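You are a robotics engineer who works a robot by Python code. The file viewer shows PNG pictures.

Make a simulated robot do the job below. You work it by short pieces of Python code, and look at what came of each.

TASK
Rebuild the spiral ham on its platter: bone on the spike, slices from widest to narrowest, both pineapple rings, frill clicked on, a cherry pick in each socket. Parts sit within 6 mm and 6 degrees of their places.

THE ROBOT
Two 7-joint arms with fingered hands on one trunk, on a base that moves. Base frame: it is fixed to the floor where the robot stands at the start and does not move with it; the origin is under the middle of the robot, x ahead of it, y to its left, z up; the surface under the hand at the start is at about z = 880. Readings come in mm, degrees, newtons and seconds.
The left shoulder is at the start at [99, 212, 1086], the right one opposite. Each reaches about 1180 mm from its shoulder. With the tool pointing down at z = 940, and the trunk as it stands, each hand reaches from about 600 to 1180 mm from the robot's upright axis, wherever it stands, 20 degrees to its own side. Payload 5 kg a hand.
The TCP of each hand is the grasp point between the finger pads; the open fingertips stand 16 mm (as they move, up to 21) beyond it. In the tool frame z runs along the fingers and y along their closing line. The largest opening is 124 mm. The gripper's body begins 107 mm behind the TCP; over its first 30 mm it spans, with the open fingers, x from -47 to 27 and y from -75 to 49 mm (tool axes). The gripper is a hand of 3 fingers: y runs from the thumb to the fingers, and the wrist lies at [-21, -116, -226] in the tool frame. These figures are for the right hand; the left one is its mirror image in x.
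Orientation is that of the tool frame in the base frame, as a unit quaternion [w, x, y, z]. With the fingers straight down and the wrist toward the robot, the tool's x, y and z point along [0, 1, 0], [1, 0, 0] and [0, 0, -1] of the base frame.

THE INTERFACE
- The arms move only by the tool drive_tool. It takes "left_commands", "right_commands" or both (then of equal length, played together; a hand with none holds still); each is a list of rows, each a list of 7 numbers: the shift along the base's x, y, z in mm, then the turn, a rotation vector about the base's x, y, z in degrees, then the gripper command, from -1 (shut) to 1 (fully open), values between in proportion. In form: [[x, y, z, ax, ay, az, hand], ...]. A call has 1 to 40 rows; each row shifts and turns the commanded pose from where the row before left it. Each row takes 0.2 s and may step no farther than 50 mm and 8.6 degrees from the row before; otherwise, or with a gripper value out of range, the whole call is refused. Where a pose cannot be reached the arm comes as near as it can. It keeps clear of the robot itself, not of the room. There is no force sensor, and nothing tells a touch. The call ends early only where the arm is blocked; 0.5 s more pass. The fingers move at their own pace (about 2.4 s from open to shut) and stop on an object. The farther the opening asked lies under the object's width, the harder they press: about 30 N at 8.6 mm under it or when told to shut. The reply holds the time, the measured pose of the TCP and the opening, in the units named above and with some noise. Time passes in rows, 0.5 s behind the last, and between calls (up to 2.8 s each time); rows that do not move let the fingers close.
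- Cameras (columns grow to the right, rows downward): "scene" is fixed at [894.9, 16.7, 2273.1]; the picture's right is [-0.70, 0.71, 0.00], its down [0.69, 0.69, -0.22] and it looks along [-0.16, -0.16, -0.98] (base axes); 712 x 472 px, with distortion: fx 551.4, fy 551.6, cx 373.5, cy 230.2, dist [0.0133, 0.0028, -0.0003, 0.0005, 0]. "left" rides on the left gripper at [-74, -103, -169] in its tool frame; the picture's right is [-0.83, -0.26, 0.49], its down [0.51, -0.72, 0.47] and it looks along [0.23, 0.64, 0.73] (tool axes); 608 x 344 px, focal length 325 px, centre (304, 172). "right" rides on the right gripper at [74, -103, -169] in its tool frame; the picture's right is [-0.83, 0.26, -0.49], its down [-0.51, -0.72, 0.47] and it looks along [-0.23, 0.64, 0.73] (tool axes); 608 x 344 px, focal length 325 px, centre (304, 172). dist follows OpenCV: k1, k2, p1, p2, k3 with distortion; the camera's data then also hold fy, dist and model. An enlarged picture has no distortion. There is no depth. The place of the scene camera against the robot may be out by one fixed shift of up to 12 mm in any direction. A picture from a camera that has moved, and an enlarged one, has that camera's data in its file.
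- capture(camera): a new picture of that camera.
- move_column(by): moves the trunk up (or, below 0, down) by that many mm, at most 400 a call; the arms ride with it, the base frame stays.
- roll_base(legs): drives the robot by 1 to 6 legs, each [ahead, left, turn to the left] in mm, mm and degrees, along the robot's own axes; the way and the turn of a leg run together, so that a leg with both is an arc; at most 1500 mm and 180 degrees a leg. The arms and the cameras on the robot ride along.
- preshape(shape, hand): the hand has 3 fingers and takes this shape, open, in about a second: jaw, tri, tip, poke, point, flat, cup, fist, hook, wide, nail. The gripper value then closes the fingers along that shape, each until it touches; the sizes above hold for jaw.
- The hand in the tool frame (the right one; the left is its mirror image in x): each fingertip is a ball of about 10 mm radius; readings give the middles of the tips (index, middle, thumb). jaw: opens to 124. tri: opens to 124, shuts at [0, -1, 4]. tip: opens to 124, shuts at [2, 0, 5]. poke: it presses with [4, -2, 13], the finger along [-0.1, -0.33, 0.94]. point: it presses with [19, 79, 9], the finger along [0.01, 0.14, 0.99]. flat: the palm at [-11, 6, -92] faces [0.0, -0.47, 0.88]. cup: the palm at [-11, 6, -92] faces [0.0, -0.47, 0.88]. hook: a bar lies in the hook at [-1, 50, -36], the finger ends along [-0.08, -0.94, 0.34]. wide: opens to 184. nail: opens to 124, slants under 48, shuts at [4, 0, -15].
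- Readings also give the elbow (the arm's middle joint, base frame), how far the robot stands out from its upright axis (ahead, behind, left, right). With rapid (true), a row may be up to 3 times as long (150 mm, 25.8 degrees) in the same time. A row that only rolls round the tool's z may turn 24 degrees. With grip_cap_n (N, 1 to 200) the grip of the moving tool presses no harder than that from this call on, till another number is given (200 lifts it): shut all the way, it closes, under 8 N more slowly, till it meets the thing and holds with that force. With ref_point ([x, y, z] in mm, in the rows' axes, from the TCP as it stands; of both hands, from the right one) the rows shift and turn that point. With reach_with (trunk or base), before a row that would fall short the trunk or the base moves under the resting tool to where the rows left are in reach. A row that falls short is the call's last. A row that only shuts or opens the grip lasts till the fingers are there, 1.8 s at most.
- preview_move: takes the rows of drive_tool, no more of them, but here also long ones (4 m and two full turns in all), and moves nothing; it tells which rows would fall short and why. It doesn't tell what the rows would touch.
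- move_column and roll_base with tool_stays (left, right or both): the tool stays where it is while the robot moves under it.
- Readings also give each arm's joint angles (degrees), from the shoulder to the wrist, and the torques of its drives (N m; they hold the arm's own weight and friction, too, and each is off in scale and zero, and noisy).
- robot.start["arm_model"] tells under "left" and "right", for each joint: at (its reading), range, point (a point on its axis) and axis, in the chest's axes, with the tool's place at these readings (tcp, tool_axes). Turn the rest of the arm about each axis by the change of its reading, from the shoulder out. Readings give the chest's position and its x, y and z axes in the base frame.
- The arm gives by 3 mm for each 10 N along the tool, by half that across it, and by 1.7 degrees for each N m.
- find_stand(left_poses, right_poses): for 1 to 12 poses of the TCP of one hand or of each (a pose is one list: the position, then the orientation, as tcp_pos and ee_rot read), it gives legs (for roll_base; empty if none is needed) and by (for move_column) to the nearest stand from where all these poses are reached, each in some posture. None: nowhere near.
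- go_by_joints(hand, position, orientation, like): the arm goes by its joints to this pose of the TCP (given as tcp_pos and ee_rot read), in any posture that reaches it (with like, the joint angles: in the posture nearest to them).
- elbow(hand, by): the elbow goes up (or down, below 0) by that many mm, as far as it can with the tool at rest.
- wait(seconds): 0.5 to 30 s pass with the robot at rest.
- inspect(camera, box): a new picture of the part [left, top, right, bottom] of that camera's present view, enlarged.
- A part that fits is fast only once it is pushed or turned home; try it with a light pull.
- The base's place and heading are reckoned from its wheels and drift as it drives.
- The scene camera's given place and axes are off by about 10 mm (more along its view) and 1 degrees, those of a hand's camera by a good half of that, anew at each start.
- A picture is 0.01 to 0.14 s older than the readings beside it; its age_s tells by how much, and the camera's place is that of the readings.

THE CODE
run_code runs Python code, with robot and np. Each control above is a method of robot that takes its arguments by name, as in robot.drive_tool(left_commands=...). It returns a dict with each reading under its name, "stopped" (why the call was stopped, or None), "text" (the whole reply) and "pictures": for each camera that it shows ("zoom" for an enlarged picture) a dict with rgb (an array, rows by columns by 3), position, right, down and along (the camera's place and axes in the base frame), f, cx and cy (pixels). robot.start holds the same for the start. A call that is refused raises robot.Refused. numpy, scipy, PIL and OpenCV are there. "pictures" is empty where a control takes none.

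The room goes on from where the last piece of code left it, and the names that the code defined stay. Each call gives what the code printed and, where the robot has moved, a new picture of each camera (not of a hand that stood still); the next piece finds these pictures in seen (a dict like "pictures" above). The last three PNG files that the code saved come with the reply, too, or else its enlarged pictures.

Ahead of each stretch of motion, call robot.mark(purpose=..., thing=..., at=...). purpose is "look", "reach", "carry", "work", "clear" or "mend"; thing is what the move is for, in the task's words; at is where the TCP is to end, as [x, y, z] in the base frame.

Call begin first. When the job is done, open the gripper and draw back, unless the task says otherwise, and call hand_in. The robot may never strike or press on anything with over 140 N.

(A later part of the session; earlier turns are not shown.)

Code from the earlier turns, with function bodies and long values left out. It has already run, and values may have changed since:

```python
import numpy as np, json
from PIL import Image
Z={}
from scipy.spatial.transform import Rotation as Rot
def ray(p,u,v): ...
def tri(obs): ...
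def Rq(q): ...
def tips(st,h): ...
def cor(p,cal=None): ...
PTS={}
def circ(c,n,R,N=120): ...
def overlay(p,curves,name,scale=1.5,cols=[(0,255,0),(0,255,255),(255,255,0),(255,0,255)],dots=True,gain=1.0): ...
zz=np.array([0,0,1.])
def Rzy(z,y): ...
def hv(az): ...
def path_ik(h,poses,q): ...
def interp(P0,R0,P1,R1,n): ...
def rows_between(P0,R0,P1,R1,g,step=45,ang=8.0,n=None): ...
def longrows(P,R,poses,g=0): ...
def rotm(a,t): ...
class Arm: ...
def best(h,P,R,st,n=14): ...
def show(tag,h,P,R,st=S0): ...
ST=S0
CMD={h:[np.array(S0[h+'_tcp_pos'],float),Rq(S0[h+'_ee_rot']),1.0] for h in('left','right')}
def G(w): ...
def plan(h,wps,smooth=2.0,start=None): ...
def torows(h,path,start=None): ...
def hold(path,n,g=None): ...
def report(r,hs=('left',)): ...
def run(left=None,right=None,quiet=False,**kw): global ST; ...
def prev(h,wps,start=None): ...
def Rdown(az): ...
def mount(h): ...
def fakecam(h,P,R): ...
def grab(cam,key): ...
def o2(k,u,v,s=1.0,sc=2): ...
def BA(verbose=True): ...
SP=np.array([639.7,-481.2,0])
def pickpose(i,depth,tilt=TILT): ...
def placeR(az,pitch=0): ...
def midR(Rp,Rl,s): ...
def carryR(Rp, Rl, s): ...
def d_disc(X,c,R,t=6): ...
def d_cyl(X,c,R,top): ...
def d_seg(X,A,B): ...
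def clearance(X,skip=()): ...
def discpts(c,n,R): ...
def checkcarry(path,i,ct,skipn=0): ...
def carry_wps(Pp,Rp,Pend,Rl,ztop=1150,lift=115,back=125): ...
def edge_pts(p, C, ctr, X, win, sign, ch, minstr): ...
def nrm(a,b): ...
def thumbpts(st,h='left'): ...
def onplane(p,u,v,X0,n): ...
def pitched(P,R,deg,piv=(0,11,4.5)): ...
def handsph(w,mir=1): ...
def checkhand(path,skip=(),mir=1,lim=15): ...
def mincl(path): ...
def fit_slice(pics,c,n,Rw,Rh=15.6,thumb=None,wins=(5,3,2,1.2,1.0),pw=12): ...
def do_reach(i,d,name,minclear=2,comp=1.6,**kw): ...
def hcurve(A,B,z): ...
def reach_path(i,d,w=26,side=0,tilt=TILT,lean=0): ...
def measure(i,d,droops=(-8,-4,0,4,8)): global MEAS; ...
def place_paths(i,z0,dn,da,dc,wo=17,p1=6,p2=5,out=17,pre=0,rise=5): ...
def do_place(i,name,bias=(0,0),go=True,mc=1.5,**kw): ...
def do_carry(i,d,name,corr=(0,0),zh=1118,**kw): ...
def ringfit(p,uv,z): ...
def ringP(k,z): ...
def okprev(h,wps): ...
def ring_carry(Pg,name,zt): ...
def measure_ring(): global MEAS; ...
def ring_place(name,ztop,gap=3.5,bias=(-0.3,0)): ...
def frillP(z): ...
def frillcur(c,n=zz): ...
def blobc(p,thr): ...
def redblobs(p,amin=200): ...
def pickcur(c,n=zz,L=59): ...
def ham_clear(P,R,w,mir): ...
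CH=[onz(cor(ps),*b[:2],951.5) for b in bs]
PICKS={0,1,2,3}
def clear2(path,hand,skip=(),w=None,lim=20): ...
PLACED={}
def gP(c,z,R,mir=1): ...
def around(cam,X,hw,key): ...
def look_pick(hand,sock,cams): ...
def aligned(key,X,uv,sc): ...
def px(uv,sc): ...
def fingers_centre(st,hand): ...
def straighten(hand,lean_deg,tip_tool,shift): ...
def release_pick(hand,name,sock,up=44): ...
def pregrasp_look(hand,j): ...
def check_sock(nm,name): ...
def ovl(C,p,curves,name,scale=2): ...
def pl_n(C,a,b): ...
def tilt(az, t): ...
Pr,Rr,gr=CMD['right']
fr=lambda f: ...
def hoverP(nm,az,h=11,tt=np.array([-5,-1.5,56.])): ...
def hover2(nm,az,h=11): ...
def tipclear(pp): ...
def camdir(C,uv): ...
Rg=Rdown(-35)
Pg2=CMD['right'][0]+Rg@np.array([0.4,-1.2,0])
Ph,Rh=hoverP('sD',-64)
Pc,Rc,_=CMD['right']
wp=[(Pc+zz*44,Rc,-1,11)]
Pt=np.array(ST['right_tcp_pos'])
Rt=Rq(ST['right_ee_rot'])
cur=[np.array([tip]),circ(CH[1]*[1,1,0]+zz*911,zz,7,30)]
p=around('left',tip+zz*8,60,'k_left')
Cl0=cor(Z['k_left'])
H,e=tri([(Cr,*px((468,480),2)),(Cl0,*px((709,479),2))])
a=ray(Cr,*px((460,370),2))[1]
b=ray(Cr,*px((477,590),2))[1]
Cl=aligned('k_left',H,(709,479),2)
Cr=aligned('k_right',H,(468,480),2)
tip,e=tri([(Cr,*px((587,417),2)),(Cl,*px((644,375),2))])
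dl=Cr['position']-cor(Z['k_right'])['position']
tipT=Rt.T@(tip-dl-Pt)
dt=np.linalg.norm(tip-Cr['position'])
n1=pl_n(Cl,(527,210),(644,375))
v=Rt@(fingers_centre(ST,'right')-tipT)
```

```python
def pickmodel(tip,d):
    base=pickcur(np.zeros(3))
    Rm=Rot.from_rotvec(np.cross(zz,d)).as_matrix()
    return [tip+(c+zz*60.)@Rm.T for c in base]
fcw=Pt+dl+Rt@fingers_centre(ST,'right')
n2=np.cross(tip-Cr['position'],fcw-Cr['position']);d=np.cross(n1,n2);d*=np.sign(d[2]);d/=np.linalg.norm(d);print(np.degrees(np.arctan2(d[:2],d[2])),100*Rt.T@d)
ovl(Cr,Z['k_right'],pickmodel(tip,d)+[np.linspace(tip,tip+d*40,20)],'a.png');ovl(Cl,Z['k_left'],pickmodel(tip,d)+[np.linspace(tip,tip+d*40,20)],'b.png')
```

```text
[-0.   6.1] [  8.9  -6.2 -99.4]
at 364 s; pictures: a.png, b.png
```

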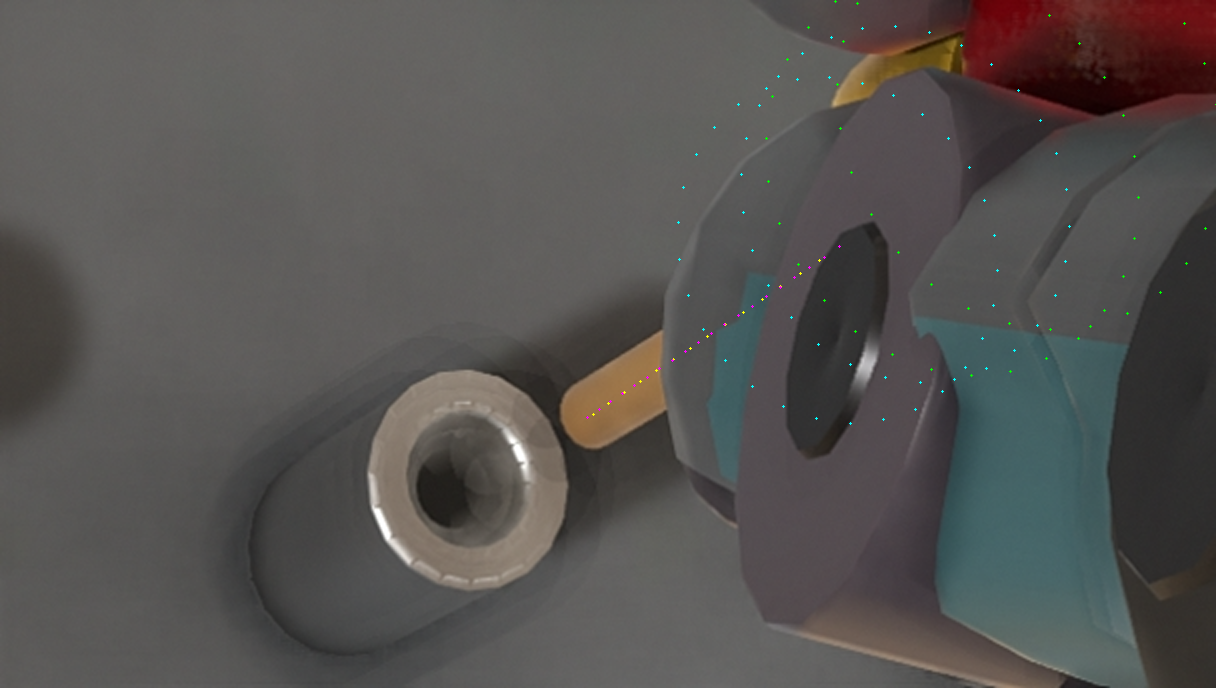

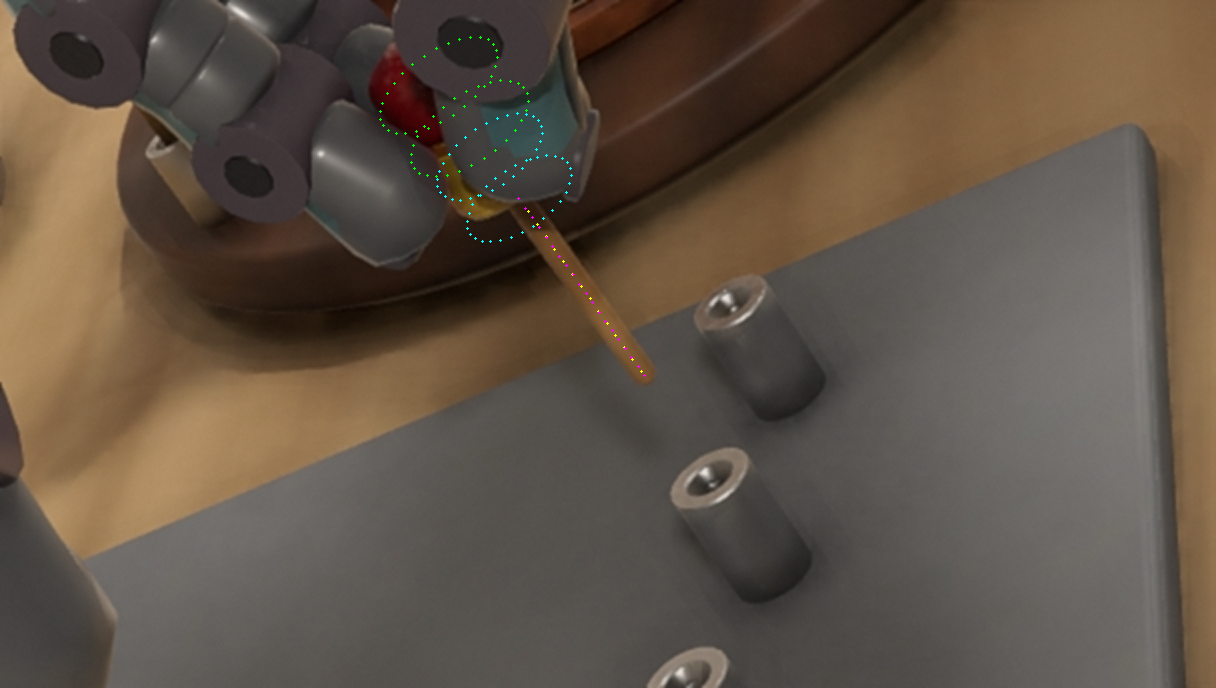

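```python
d=np.array([*np.tan(np.radians([1.9,-4.0])),1]);d/=np.linalg.norm(d)
ovl(Cr,Z['k_right'],pickmodel(tip,d)+[np.linspace(tip,tip+d*40,20)],'a.png');ovl(Cl,Z['k_left'],pickmodel(tip,d)+[np.linspace(tip,tip+d*40,20)],'b.png')
```

```text
at 364 s; pictures: a.png, b.png
```

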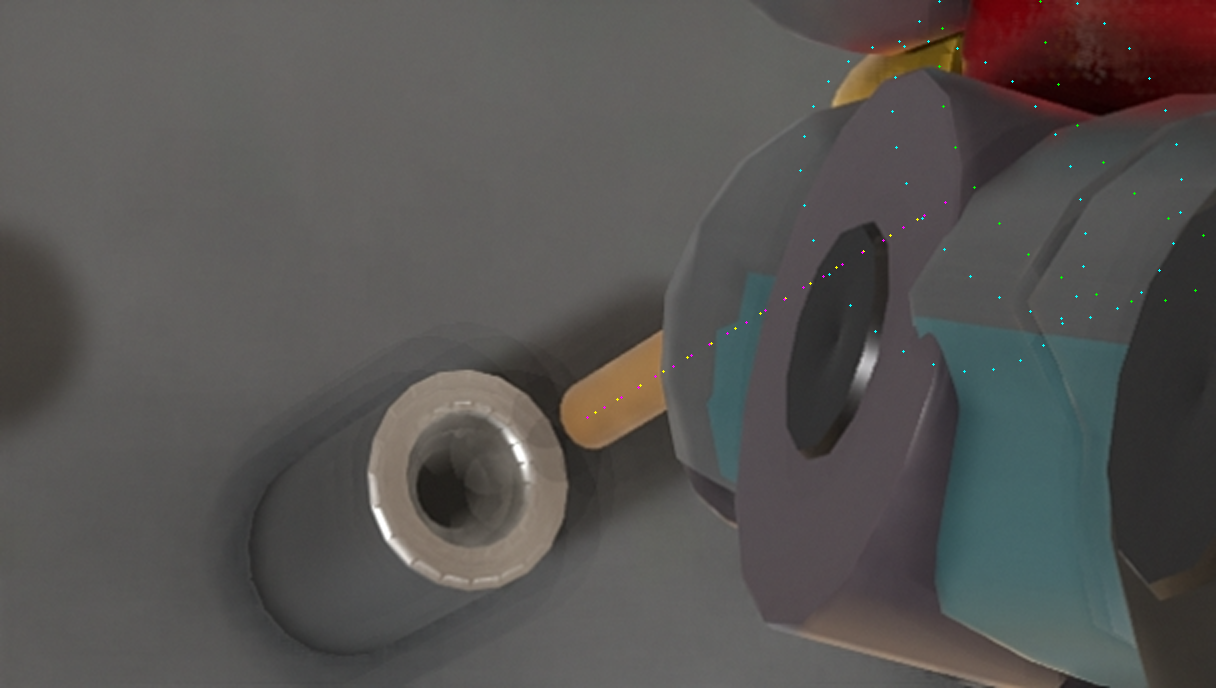

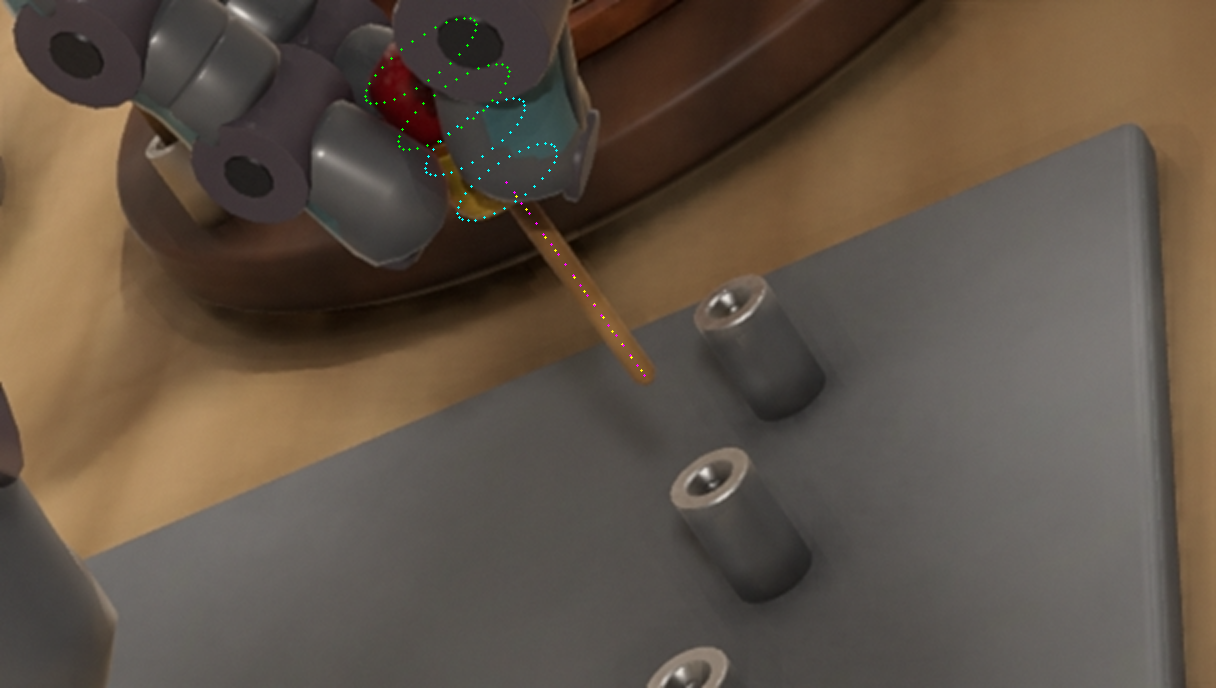

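```python
d=np.array([*np.tan(np.radians([2,-4.5])),1]);d/=np.linalg.norm(d);stickT=Rt.T@d;print(stickT)
Ph,Rh=hover2('sD',-64);print(Ph,Rh[:,2])
PICKS.discard(1)
wp=[(np.array([605,-255,1025.]),Rdown(-40),-1,36),(np.array([535,-365,1045.]),Rdown(-50),-1,38),(np.array([512,-470,1035.]),Rdown(-59),-1,38),(Ph+np.array([-12,6,22]),Rh,-1,32),(Ph,Rh,-1,14)]
pp=plan('right',wp);print(len(pp),clear2(pp,'right',w=8,lim=70),clear2([(Ph-zz*33,Rh,-1)],'right',w=8,lim=70),clear2([(Ph-zz*33,Rh,G(40))],'right',lim=70))
print(tipclear(pp))
okprev('right',wp+[(Ph-zz*35,Rh,-1)])
c=clear2(pp,'right',w=8,lim=70);assert c['ham'][0]>8 and min(tipclear(pp).values())>12
run(right=pp)
look_pick('right','sD',['right','left','scene'])
```

```text
[-0.   0.1 -1. ]
[ 548.5 -540.6  991.2] [-0.  -0.1 -1. ]
15 {'ham': (23.9, 14), 'sC': (55.6, 6)} {'ham': (11.0, 0)} {'ham': (16.3, 0)}
{'ham': 24.5, 'sA': 196.6, 'sC': 43.7, 'sB': 148.7}
every row is in reach
t 367.8 stopped None chest [83.3, -1.0, 1100.2]
right tcp [ 546.2 -541.2  989. ] err [-2.3 -0.6 -2.2] rot err [ 0.2  0.1 -0.1] w 7.0
   q [18.3, 91.2, 34.7, 130.1, 60.1, -111.5, 92.5] elbow [136.2, -691.0, 1108.3] tips [[8.7, 7.2, 4.0], [-15.9, 12.0, 5.4], [1.2, -14.6, 3.6]]
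   tq [18.64, 23.14, 11.01, -5.51, -1.12, 0.33, -0.48]
nominal tip [ 539.6 -542.2  932.9] socket [ 542.  -541.8  924.1]
at 368 s; pictures: scene, right, a.png, b.png, c.png
```

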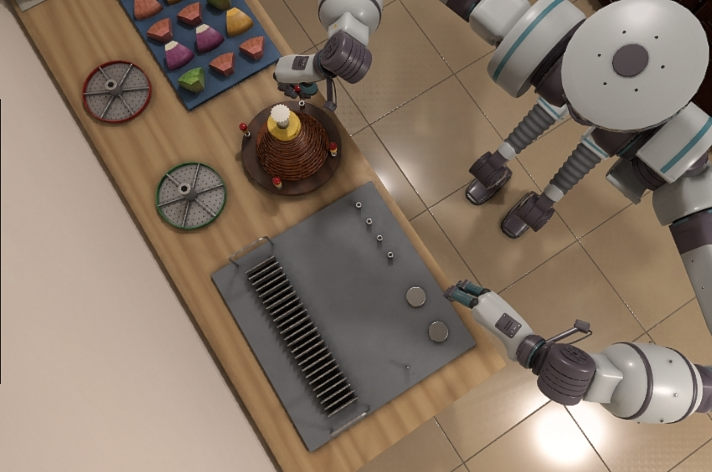

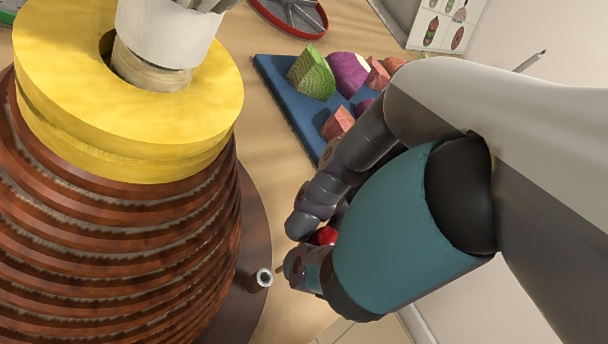

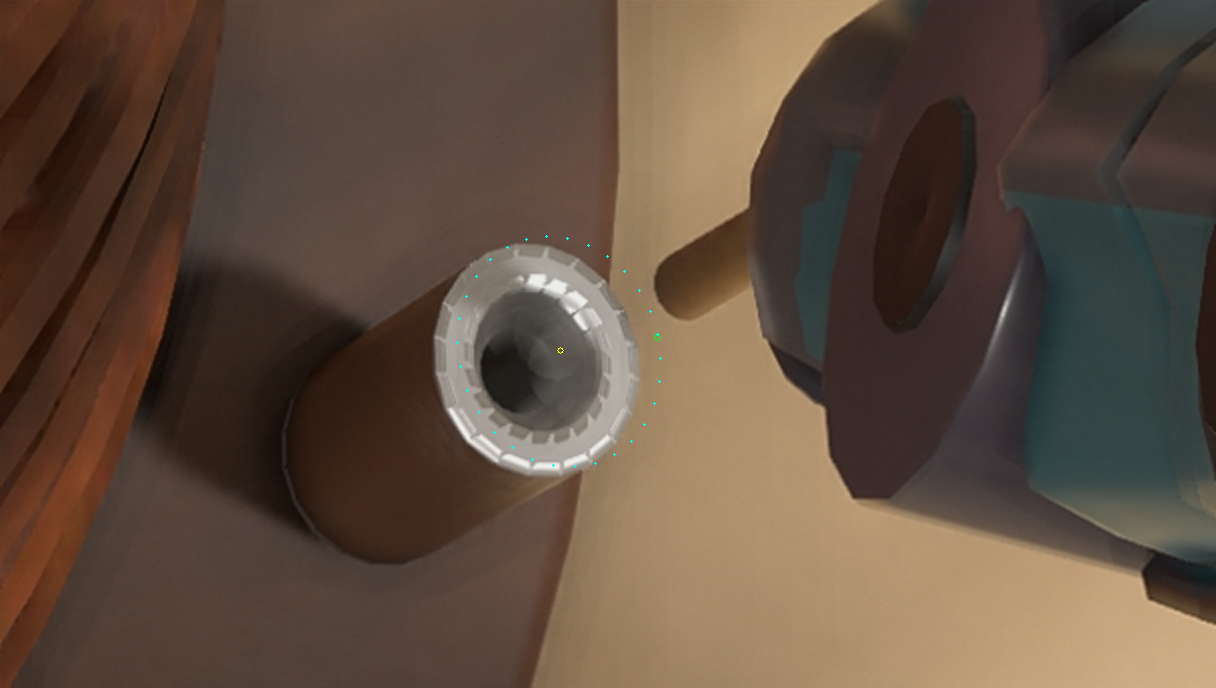

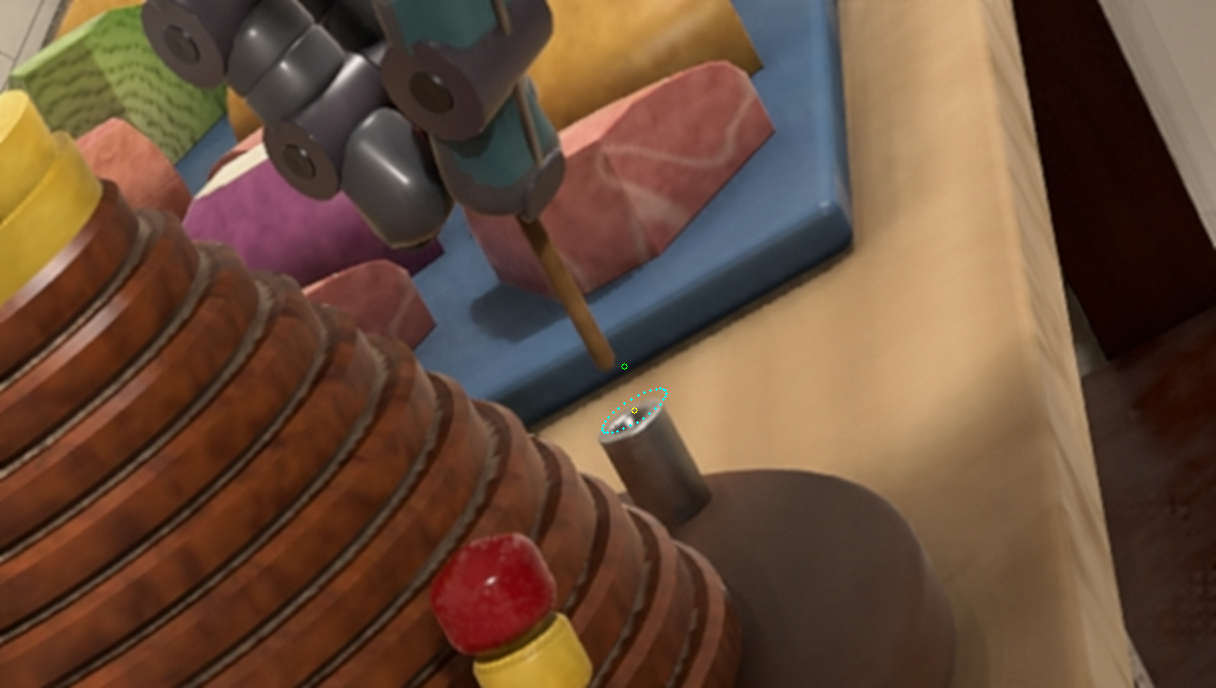

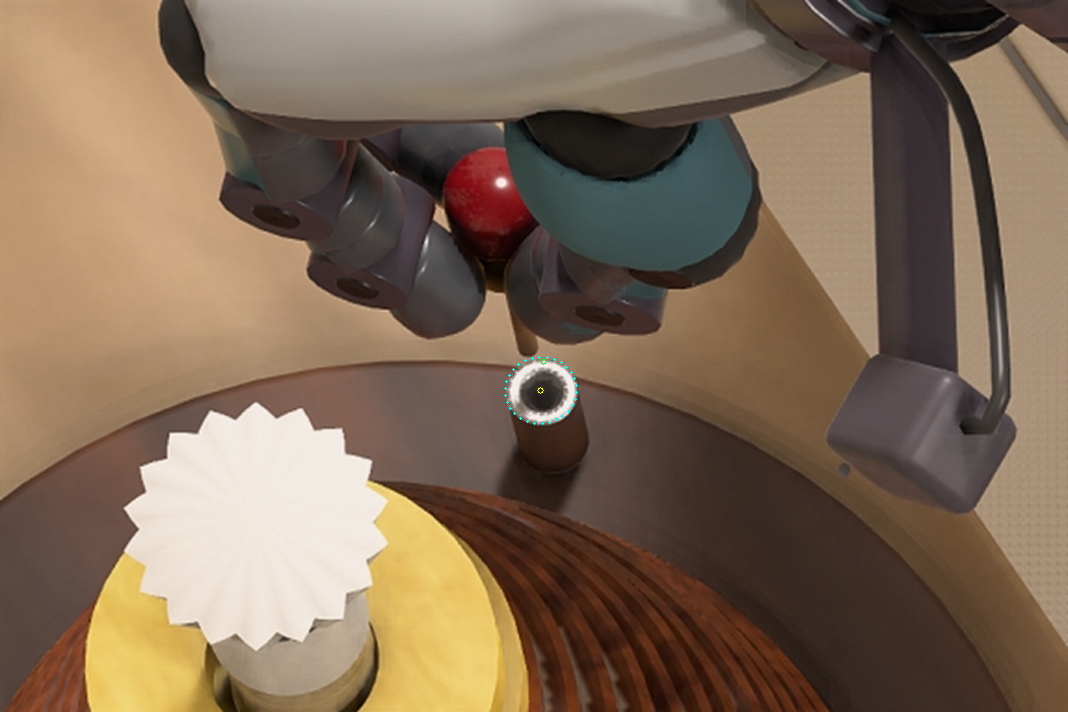

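```python
S=PTS['sD']
Cr=aligned('k_right',S,(536,360),2);Cl=aligned('k_left',S,(631,419),2);Cs=aligned('k_scene',S,(542,391),1.5)
tip,e=tri([(Cr,*px((681,288),2)),(Cl,*px((606,363),2)),(Cs,*px((528,347),1.5))]);print(tip-S,e,np.linalg.norm(tip-Cr['position']))
t2,e=tri([(Cr,*px((681,288),2)),(Cl,*px((606,363),2))]);print(t2-S,e)
o,d=ray(Cs,*px((490,204),1.5));t=(tip[2]+60-o[2])/d[2];c=o+d*t;print('cherry',c-tip,np.degrees(np.arctan2((c-tip)[:2],60)))
n1=pl_n(Cl,(529,224),(606,363));print('left plane tilt',np.degrees(np.arcsin(n1[2])),n1)
Pc,Rc,_=CMD['right'];print(prev('right',[(Pc-zz*35,Rc,-1)]))
```

```text
[-1.4 -3.8 11.4] [0.2, 0.3, 0.2] 249.88533970554656
[-1.3 -3.9 11.3] [0.3, 0.3]
cherry [ 0.5 -0.2 60. ] [ 0.5 -0.2]
left plane tilt -0.14568531899134943 [ 1. -0. -0.]
every row is in reach
at 368 s; pictures: scene
```

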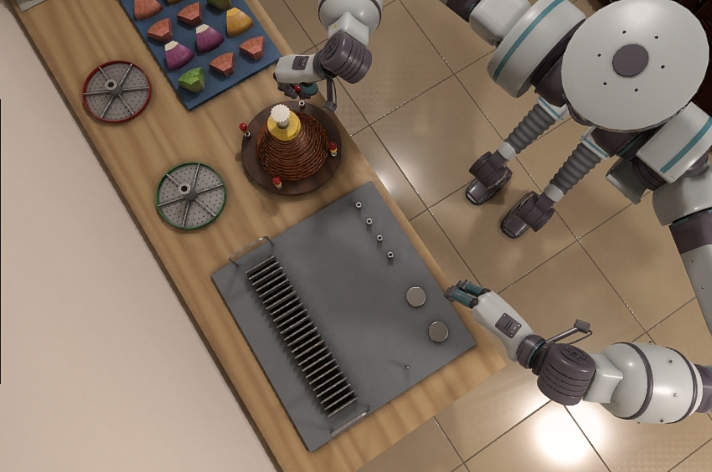

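```python
Pc,Rc,_=CMD['right'];P1=Pc+np.array([0.5,3.4,-8.4])
okprev('right',[(P1,Rc,-1)])
run(right=plan('right',[(P1,Rc,-1,3.5)],smooth=1))
look_pick('right','sD',['right','left'])
```

```text
every row is in reach
t 368.8 stopped None chest [83.4, -0.9, 1100.2]
right tcp [ 548.6 -537.6  981.7] err [-0.4 -0.4 -1.1] rot err [-0.   0.1 -0.1] w 6.2
   q [17.6, 91.4, 33.9, 130.7, 59.7, -110.8, 93.8] elbow [138.5, -690.1, 1105.7] tips [[7.8, 6.5, 4.6], [-15.9, 12.0, 5.4], [0.1, -15.0, 2.9]]
   tq [19.02, 23.9, 11.08, -5.71, -1.14, 0.24, -0.28]
nominal tip [ 542.  -538.8  925.6] socket [ 542.  -541.8  924.1]
at 369 s; pictures: scene, right, a.png, b.png
```

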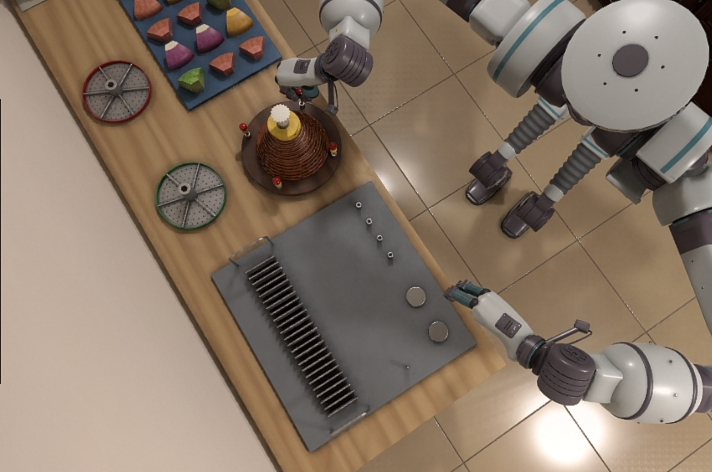

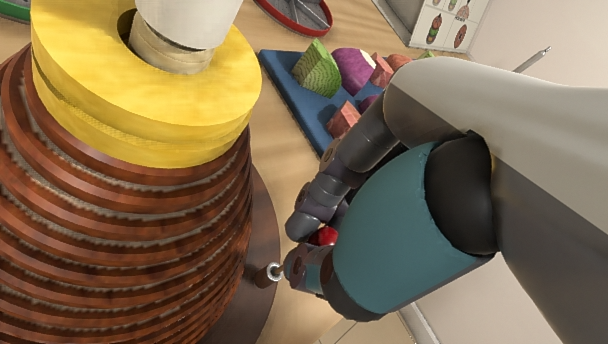

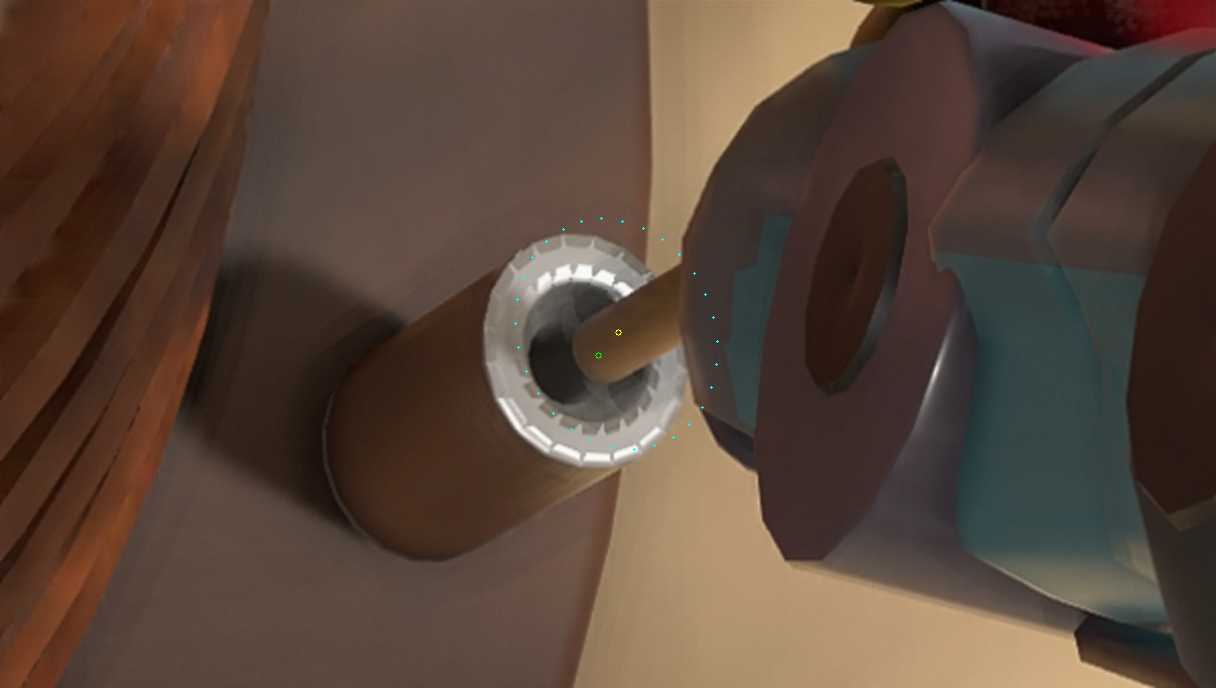

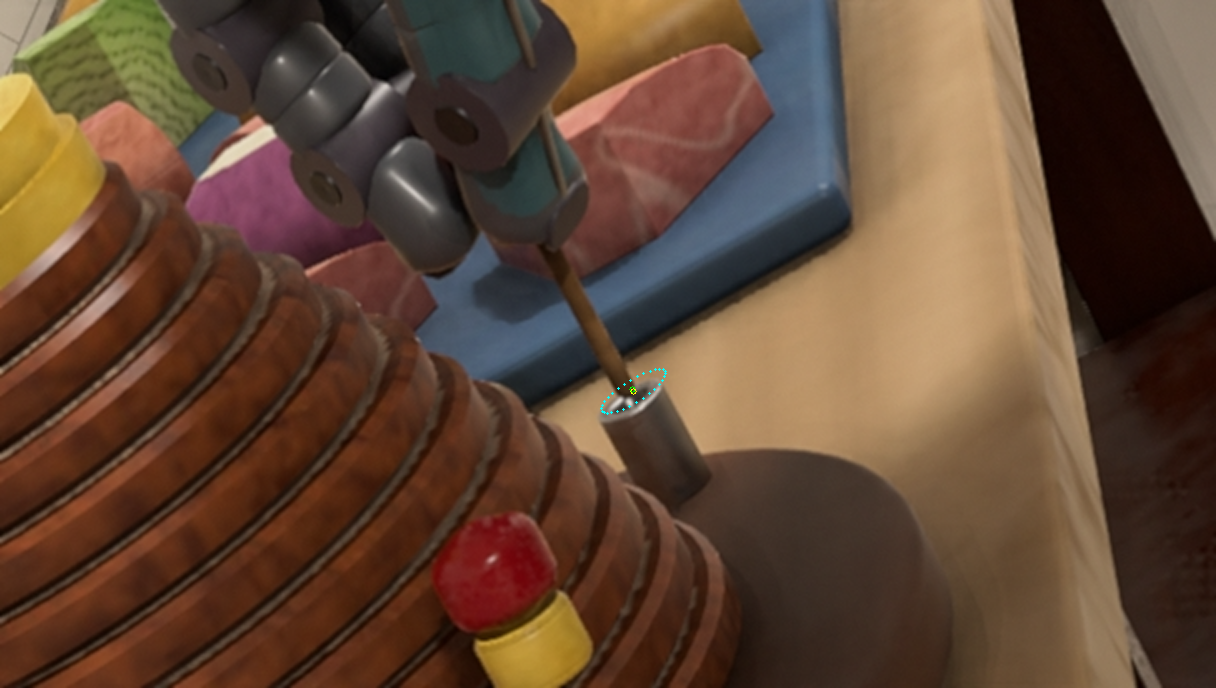

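```python
Cr=aligned('k_right',S,(586,351),2);Cl=aligned('k_left',S,(631,399),2)
tip,e=tri([(Cr,*px((599,351),2)),(Cl,*px((626,388),2))]);off=tip-S;print(off,e)
assert np.linalg.norm(off[:2])<1.6 and 0<off[2]<5
Pc,Rc,_=CMD['right'];lat=np.array([-0.6*off[0],-0.6*off[1],0])
wp=[(Pc+lat-zz*4,Rc,-1,4.5),(Pc+lat-zz*(off[2]+23.8),Rc,-1,4.5)]
okprev('right',wp)
run(right=hold(plan('right',wp,smooth=1),1))
look_pick('right','sD',['right','left'])
```

```text
[-0.2  1.1  2.9] [0.0, 0.0]
every row is in reach
t 370.9 stopped None chest [83.1, -0.7, 1100.2]
right tcp [ 548.2 -538.7  957.6] err [-0.9 -0.8  1.5] rot err [-0.   0.1 -0.1] w 7.2
   q [16.5, 90.0, 32.4, 131.4, 57.2, -109.7, 94.5] elbow [133.1, -691.0, 1094.3] tips [[8.0, 7.0, 4.1], [-15.3, 12.0, 5.1], [0.1, -15.0, 2.9]]
   tq [16.12, 23.92, 9.67, -4.64, -0.4, 0.28, -0.32]
nominal tip [ 541.6 -539.9  901.5] socket [ 542.  -541.8  924.1]
at 371 s; pictures: scene, right, a.png, b.png
```

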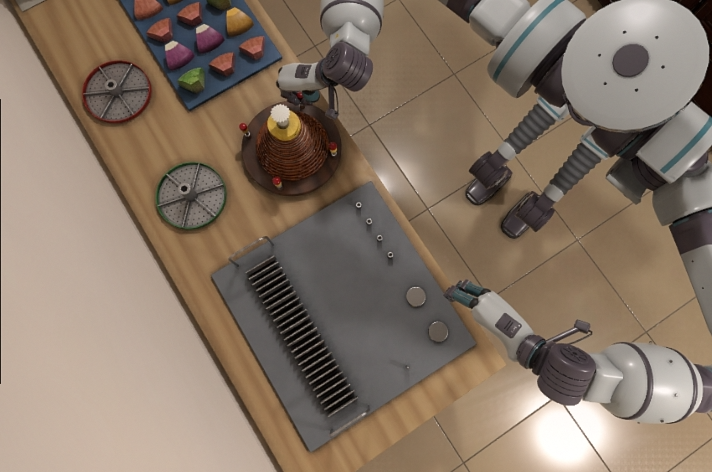

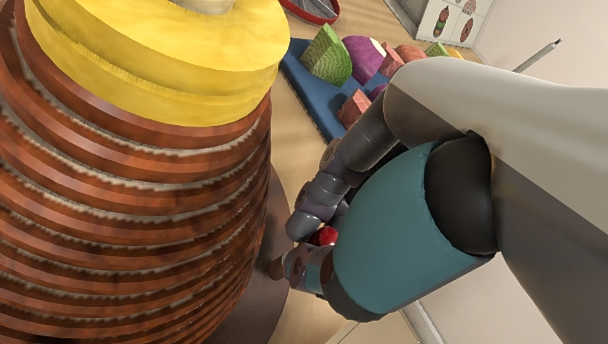

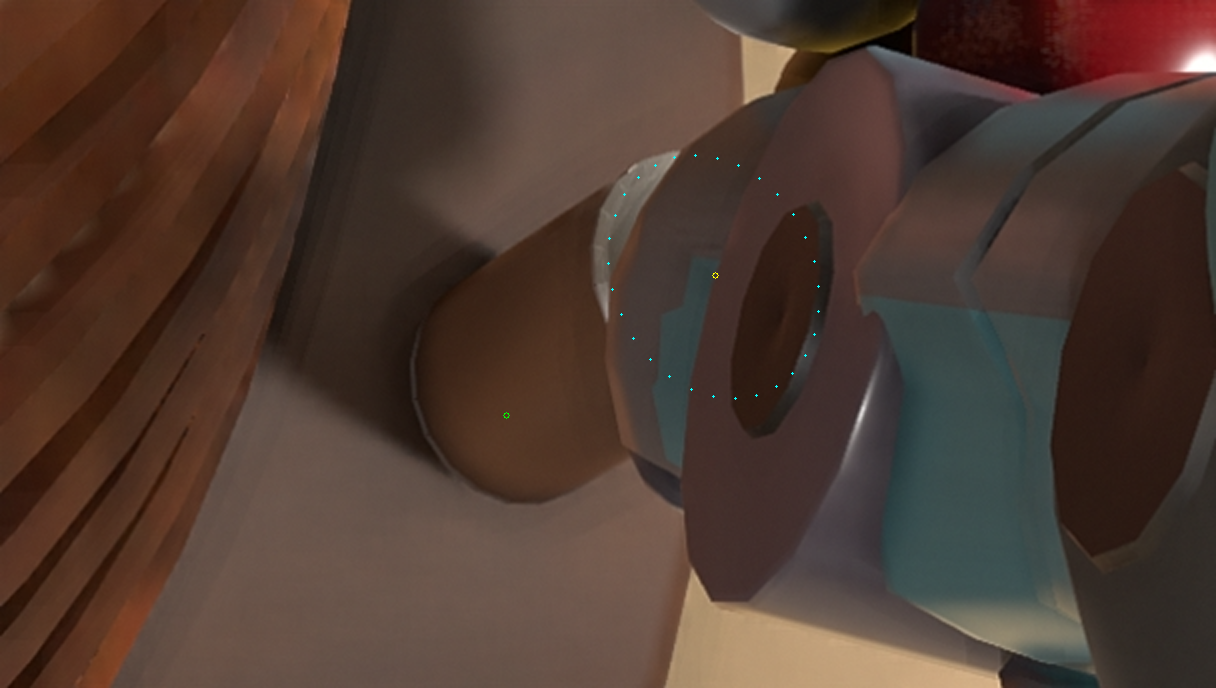

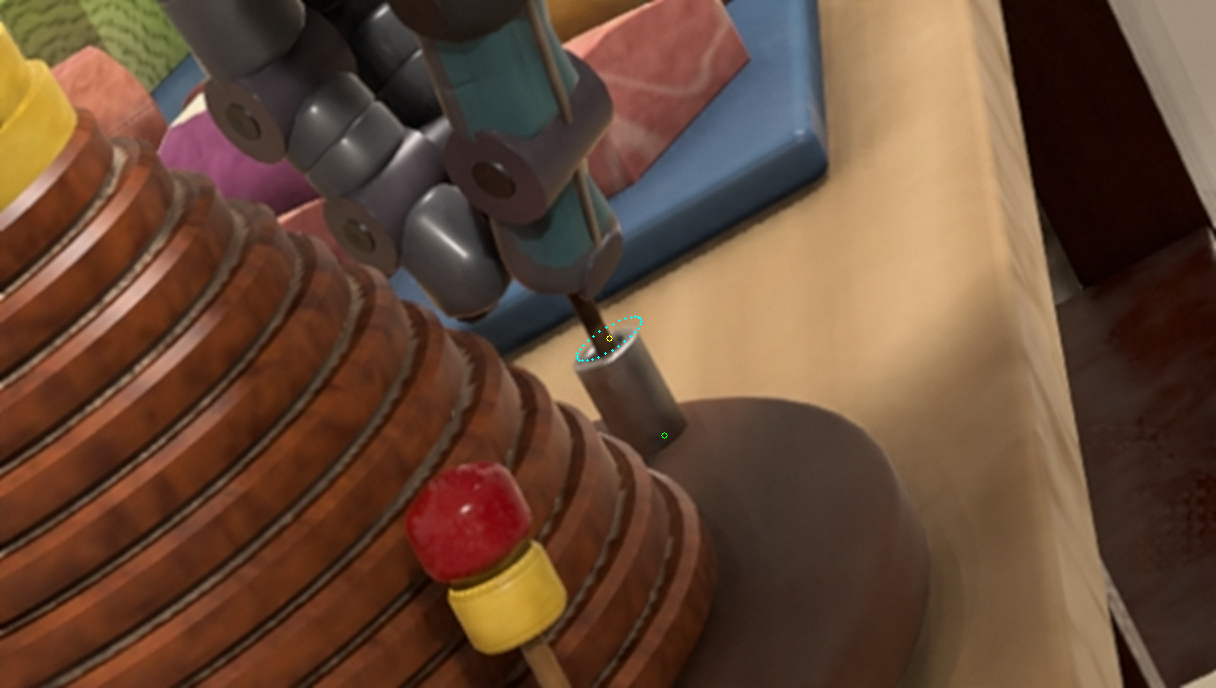

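```python
Pc,Rc,_=CMD['right'];Pn=Pc+zz*1.8
RP=(np.array([540.,-760,1075]),Rr)
rv=Rot.from_matrix(RP[1]@Rc.T).as_rotvec();print(np.degrees(rv));fr=lambda f:Rot.from_rotvec(rv*f).as_matrix()@Rc
wr=[(Pn+np.array([-2,-1,46]),Rc,G(40),16),(Pn+np.array([-22,-45,92]),fr(.12),G(50),30),(np.array([520,-660,1072.]),fr(.55),1),(RP[0],RP[1],1)]
path=[(Pn,Rc,G(22)),(Pn,Rc,G(40)),(Pn,Rc,G(40))]+plan('right',wr,smooth=1.4,start=(Pn,Rc,G(40)))
PLACED['sD']=PTS['sD']
c=clear2(path[6:],'right',lim=80);print(len(path),c,clear2(path[:6],'right',lim=80))
okprev('right',wr);assert c['ham'][0]>15
robot.mark(purpose='clear',thing='fourth cherry pick',at=list(map(float,RP[0])))
run(right=path)
p=around('scene',SP[:2].tolist()+[960.] if 0 else np.array([SP[0],SP[1],960.]),90,'f_scene');overlay(p,[np.array([PTS[n]]) for n in('sA','sB','sC','sD')],'a.png',1.6)
p=around('right',np.array([SP[0],SP[1],985.]),200,'f_right');overlay(p,[np.array([PTS[n]]) for n in('sA','sB','sC','sD')],'b.png',2)
p=around('left',np.array([SP[0],SP[1],985.]),110,'f_left');overlay(p,[np.array([PTS[n]]) for n in('sA','sB','sC','sD')],'c.png',2)
```

```text
[ 21.3 -38.8  84.3]
21 {'ham': (44.9, 0), 'sD': (28.2, 0)} {'ham': (10.8, 0), 'sD': (1.8, 0)}
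every row is in reach
t 376.6 stopped None chest [83.2, -0.9, 1100.3]
right tcp [ 539.1 -760.1 1074.9] err [-0.9 -0.1 -0.1] rot err [ 0.4  0.  -0. ] w 116.7
   q [45.9, 66.5, 47.1, 71.8, 111.7, -97.9, -23.8] elbow [150.8, -658.4, 929.4] tips [[8.9, 71.6, 4.1], [-16.9, 72.3, 5.3], [-0.3, -72.7, 2.0]]
   tq [15.46, 35.7, 6.34, 5.9, 1.86, 1.93, -0.29]
at 378 s; pictures: scene, right, a.png, b.png, c.png
```

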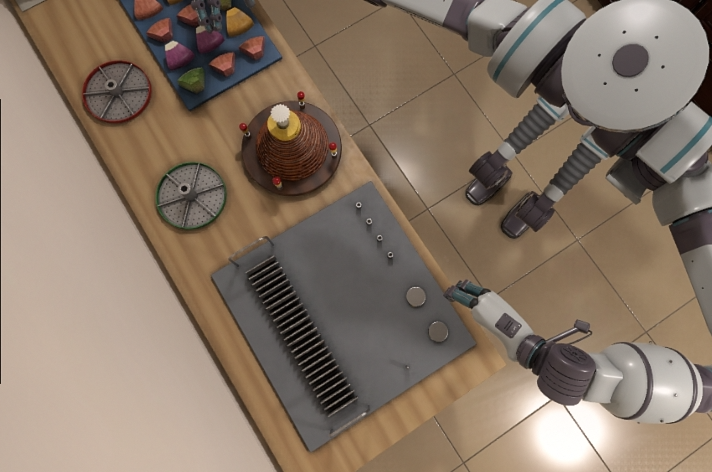

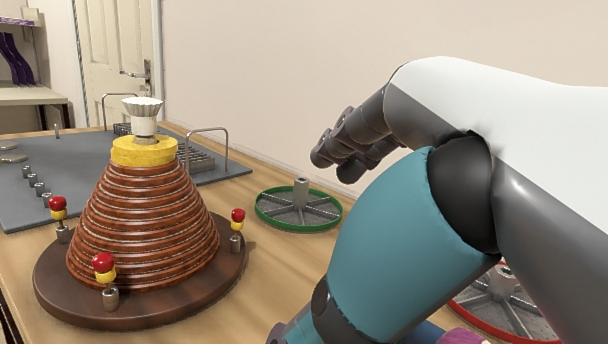

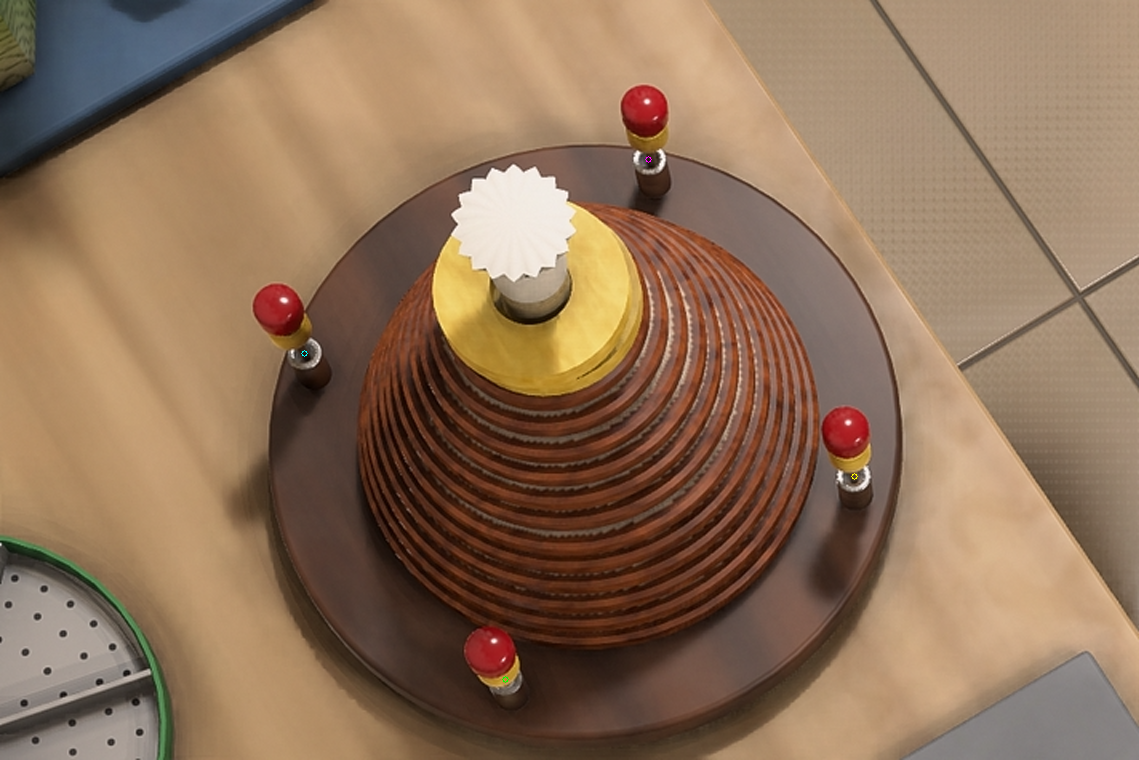

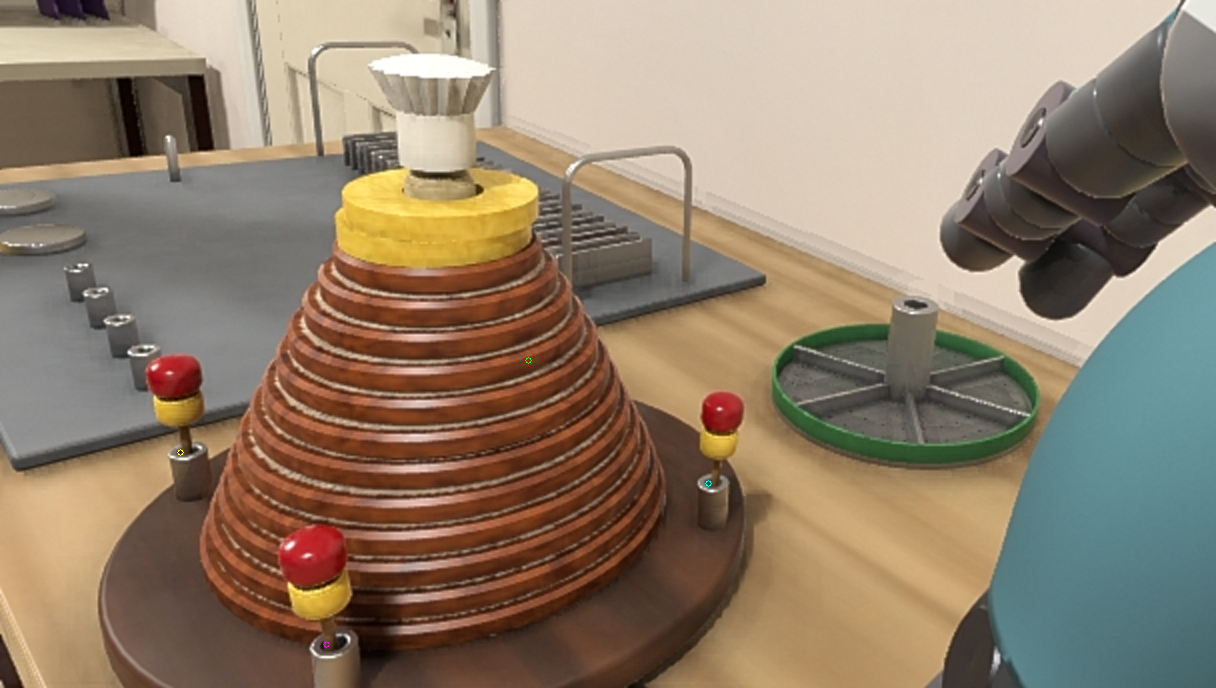

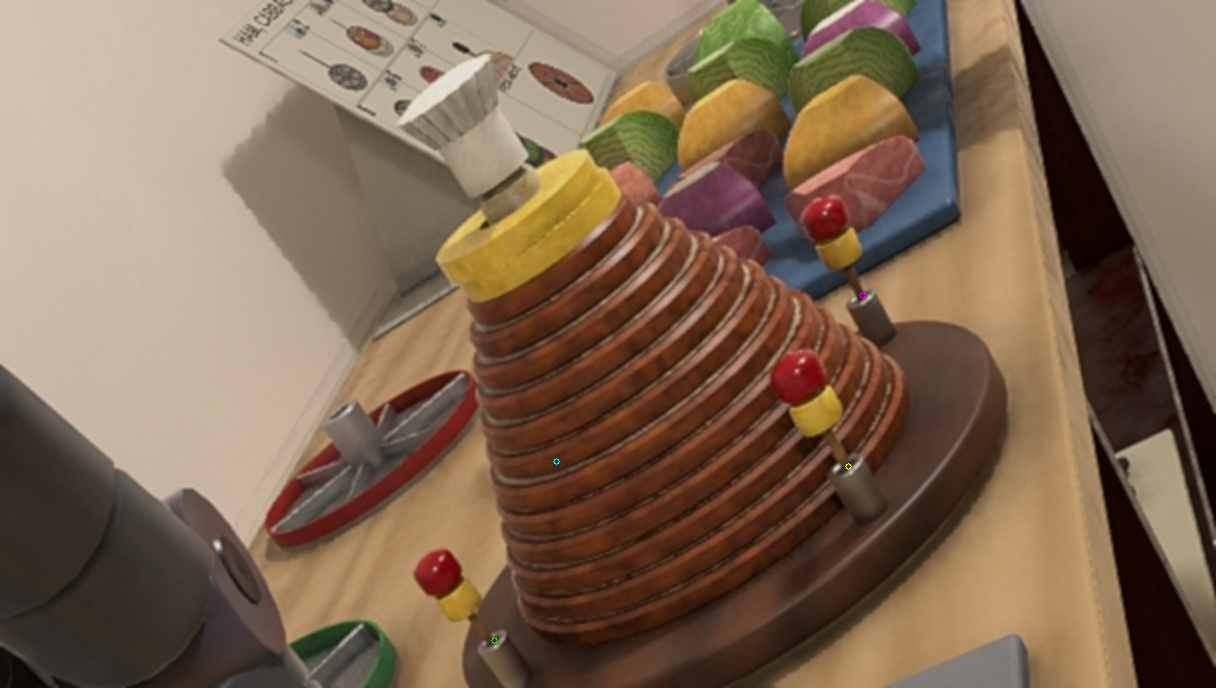

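```python
obs={'sA':[('f_scene',1.6,(508,684),(489,651)),('f_left',2,(494,645),(438,573))],
'sB':[('f_scene',1.6,(305,353),(278,309)),('f_right',2,(713,484),(722,412))],
'sC':[('f_scene',1.6,(854,477),(846,432)),('f_right',2,(188,454),(174,377)),('f_left',2,(848,469),(799,376))],
'sD':[('f_scene',1.6,(650,160),(644,110)),('f_right',2,(335,644),(313,555)),('f_left',2,(862,300),(826,219))]}
for n,ob in obs.items():
    c,e=tri([(aligned(k,PTS[n],s,sc),*px(ch,sc)) for k,sc,s,ch in ob]);o=c-PTS[n]
    print(n,o,e,'lean',round(float(np.degrees(np.arctan2(np.linalg.norm(o[:2]),o[2]+19))),1))
p=around('right',np.array([SP[0],SP[1],1072.]),55,'tmp');overlay(p,[np.array([[SP[0],SP[1],z] for z in np.arange(1030,1120,2.)])],'a.png',2)
p=around('left',np.array([SP[0],SP[1],1072.]),50,'tmp');overlay(p,[np.array([[SP[0],SP[1],z] for z in np.arange(1030,1120,2.)])],'b.png',2)
s0=robot.start['pictures']['scene']['rgb'] if 'pictures' in robot.start else robot.start['scene']['rgb']
s1=robot.capture(camera='scene')['pictures']['scene']['rgb']
Image.fromarray(np.hstack([s0,s1])).save('c.png')
```

```text
sA [ 1.  -1.8 39.2] [0.7, 0.7] lean 2.0
sB [ 0.1 -3.4 39.1] [0.4, 0.4] lean 3.3
sC [-1.8 -3.5 39.9] [0.1, 0.3, 0.3] lean 3.8
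sD [-3.4 -0.6 39.3] [0.4, 0.6, 0.4] lean 3.4
at 380 s; pictures: a.png, b.png, c.png
```

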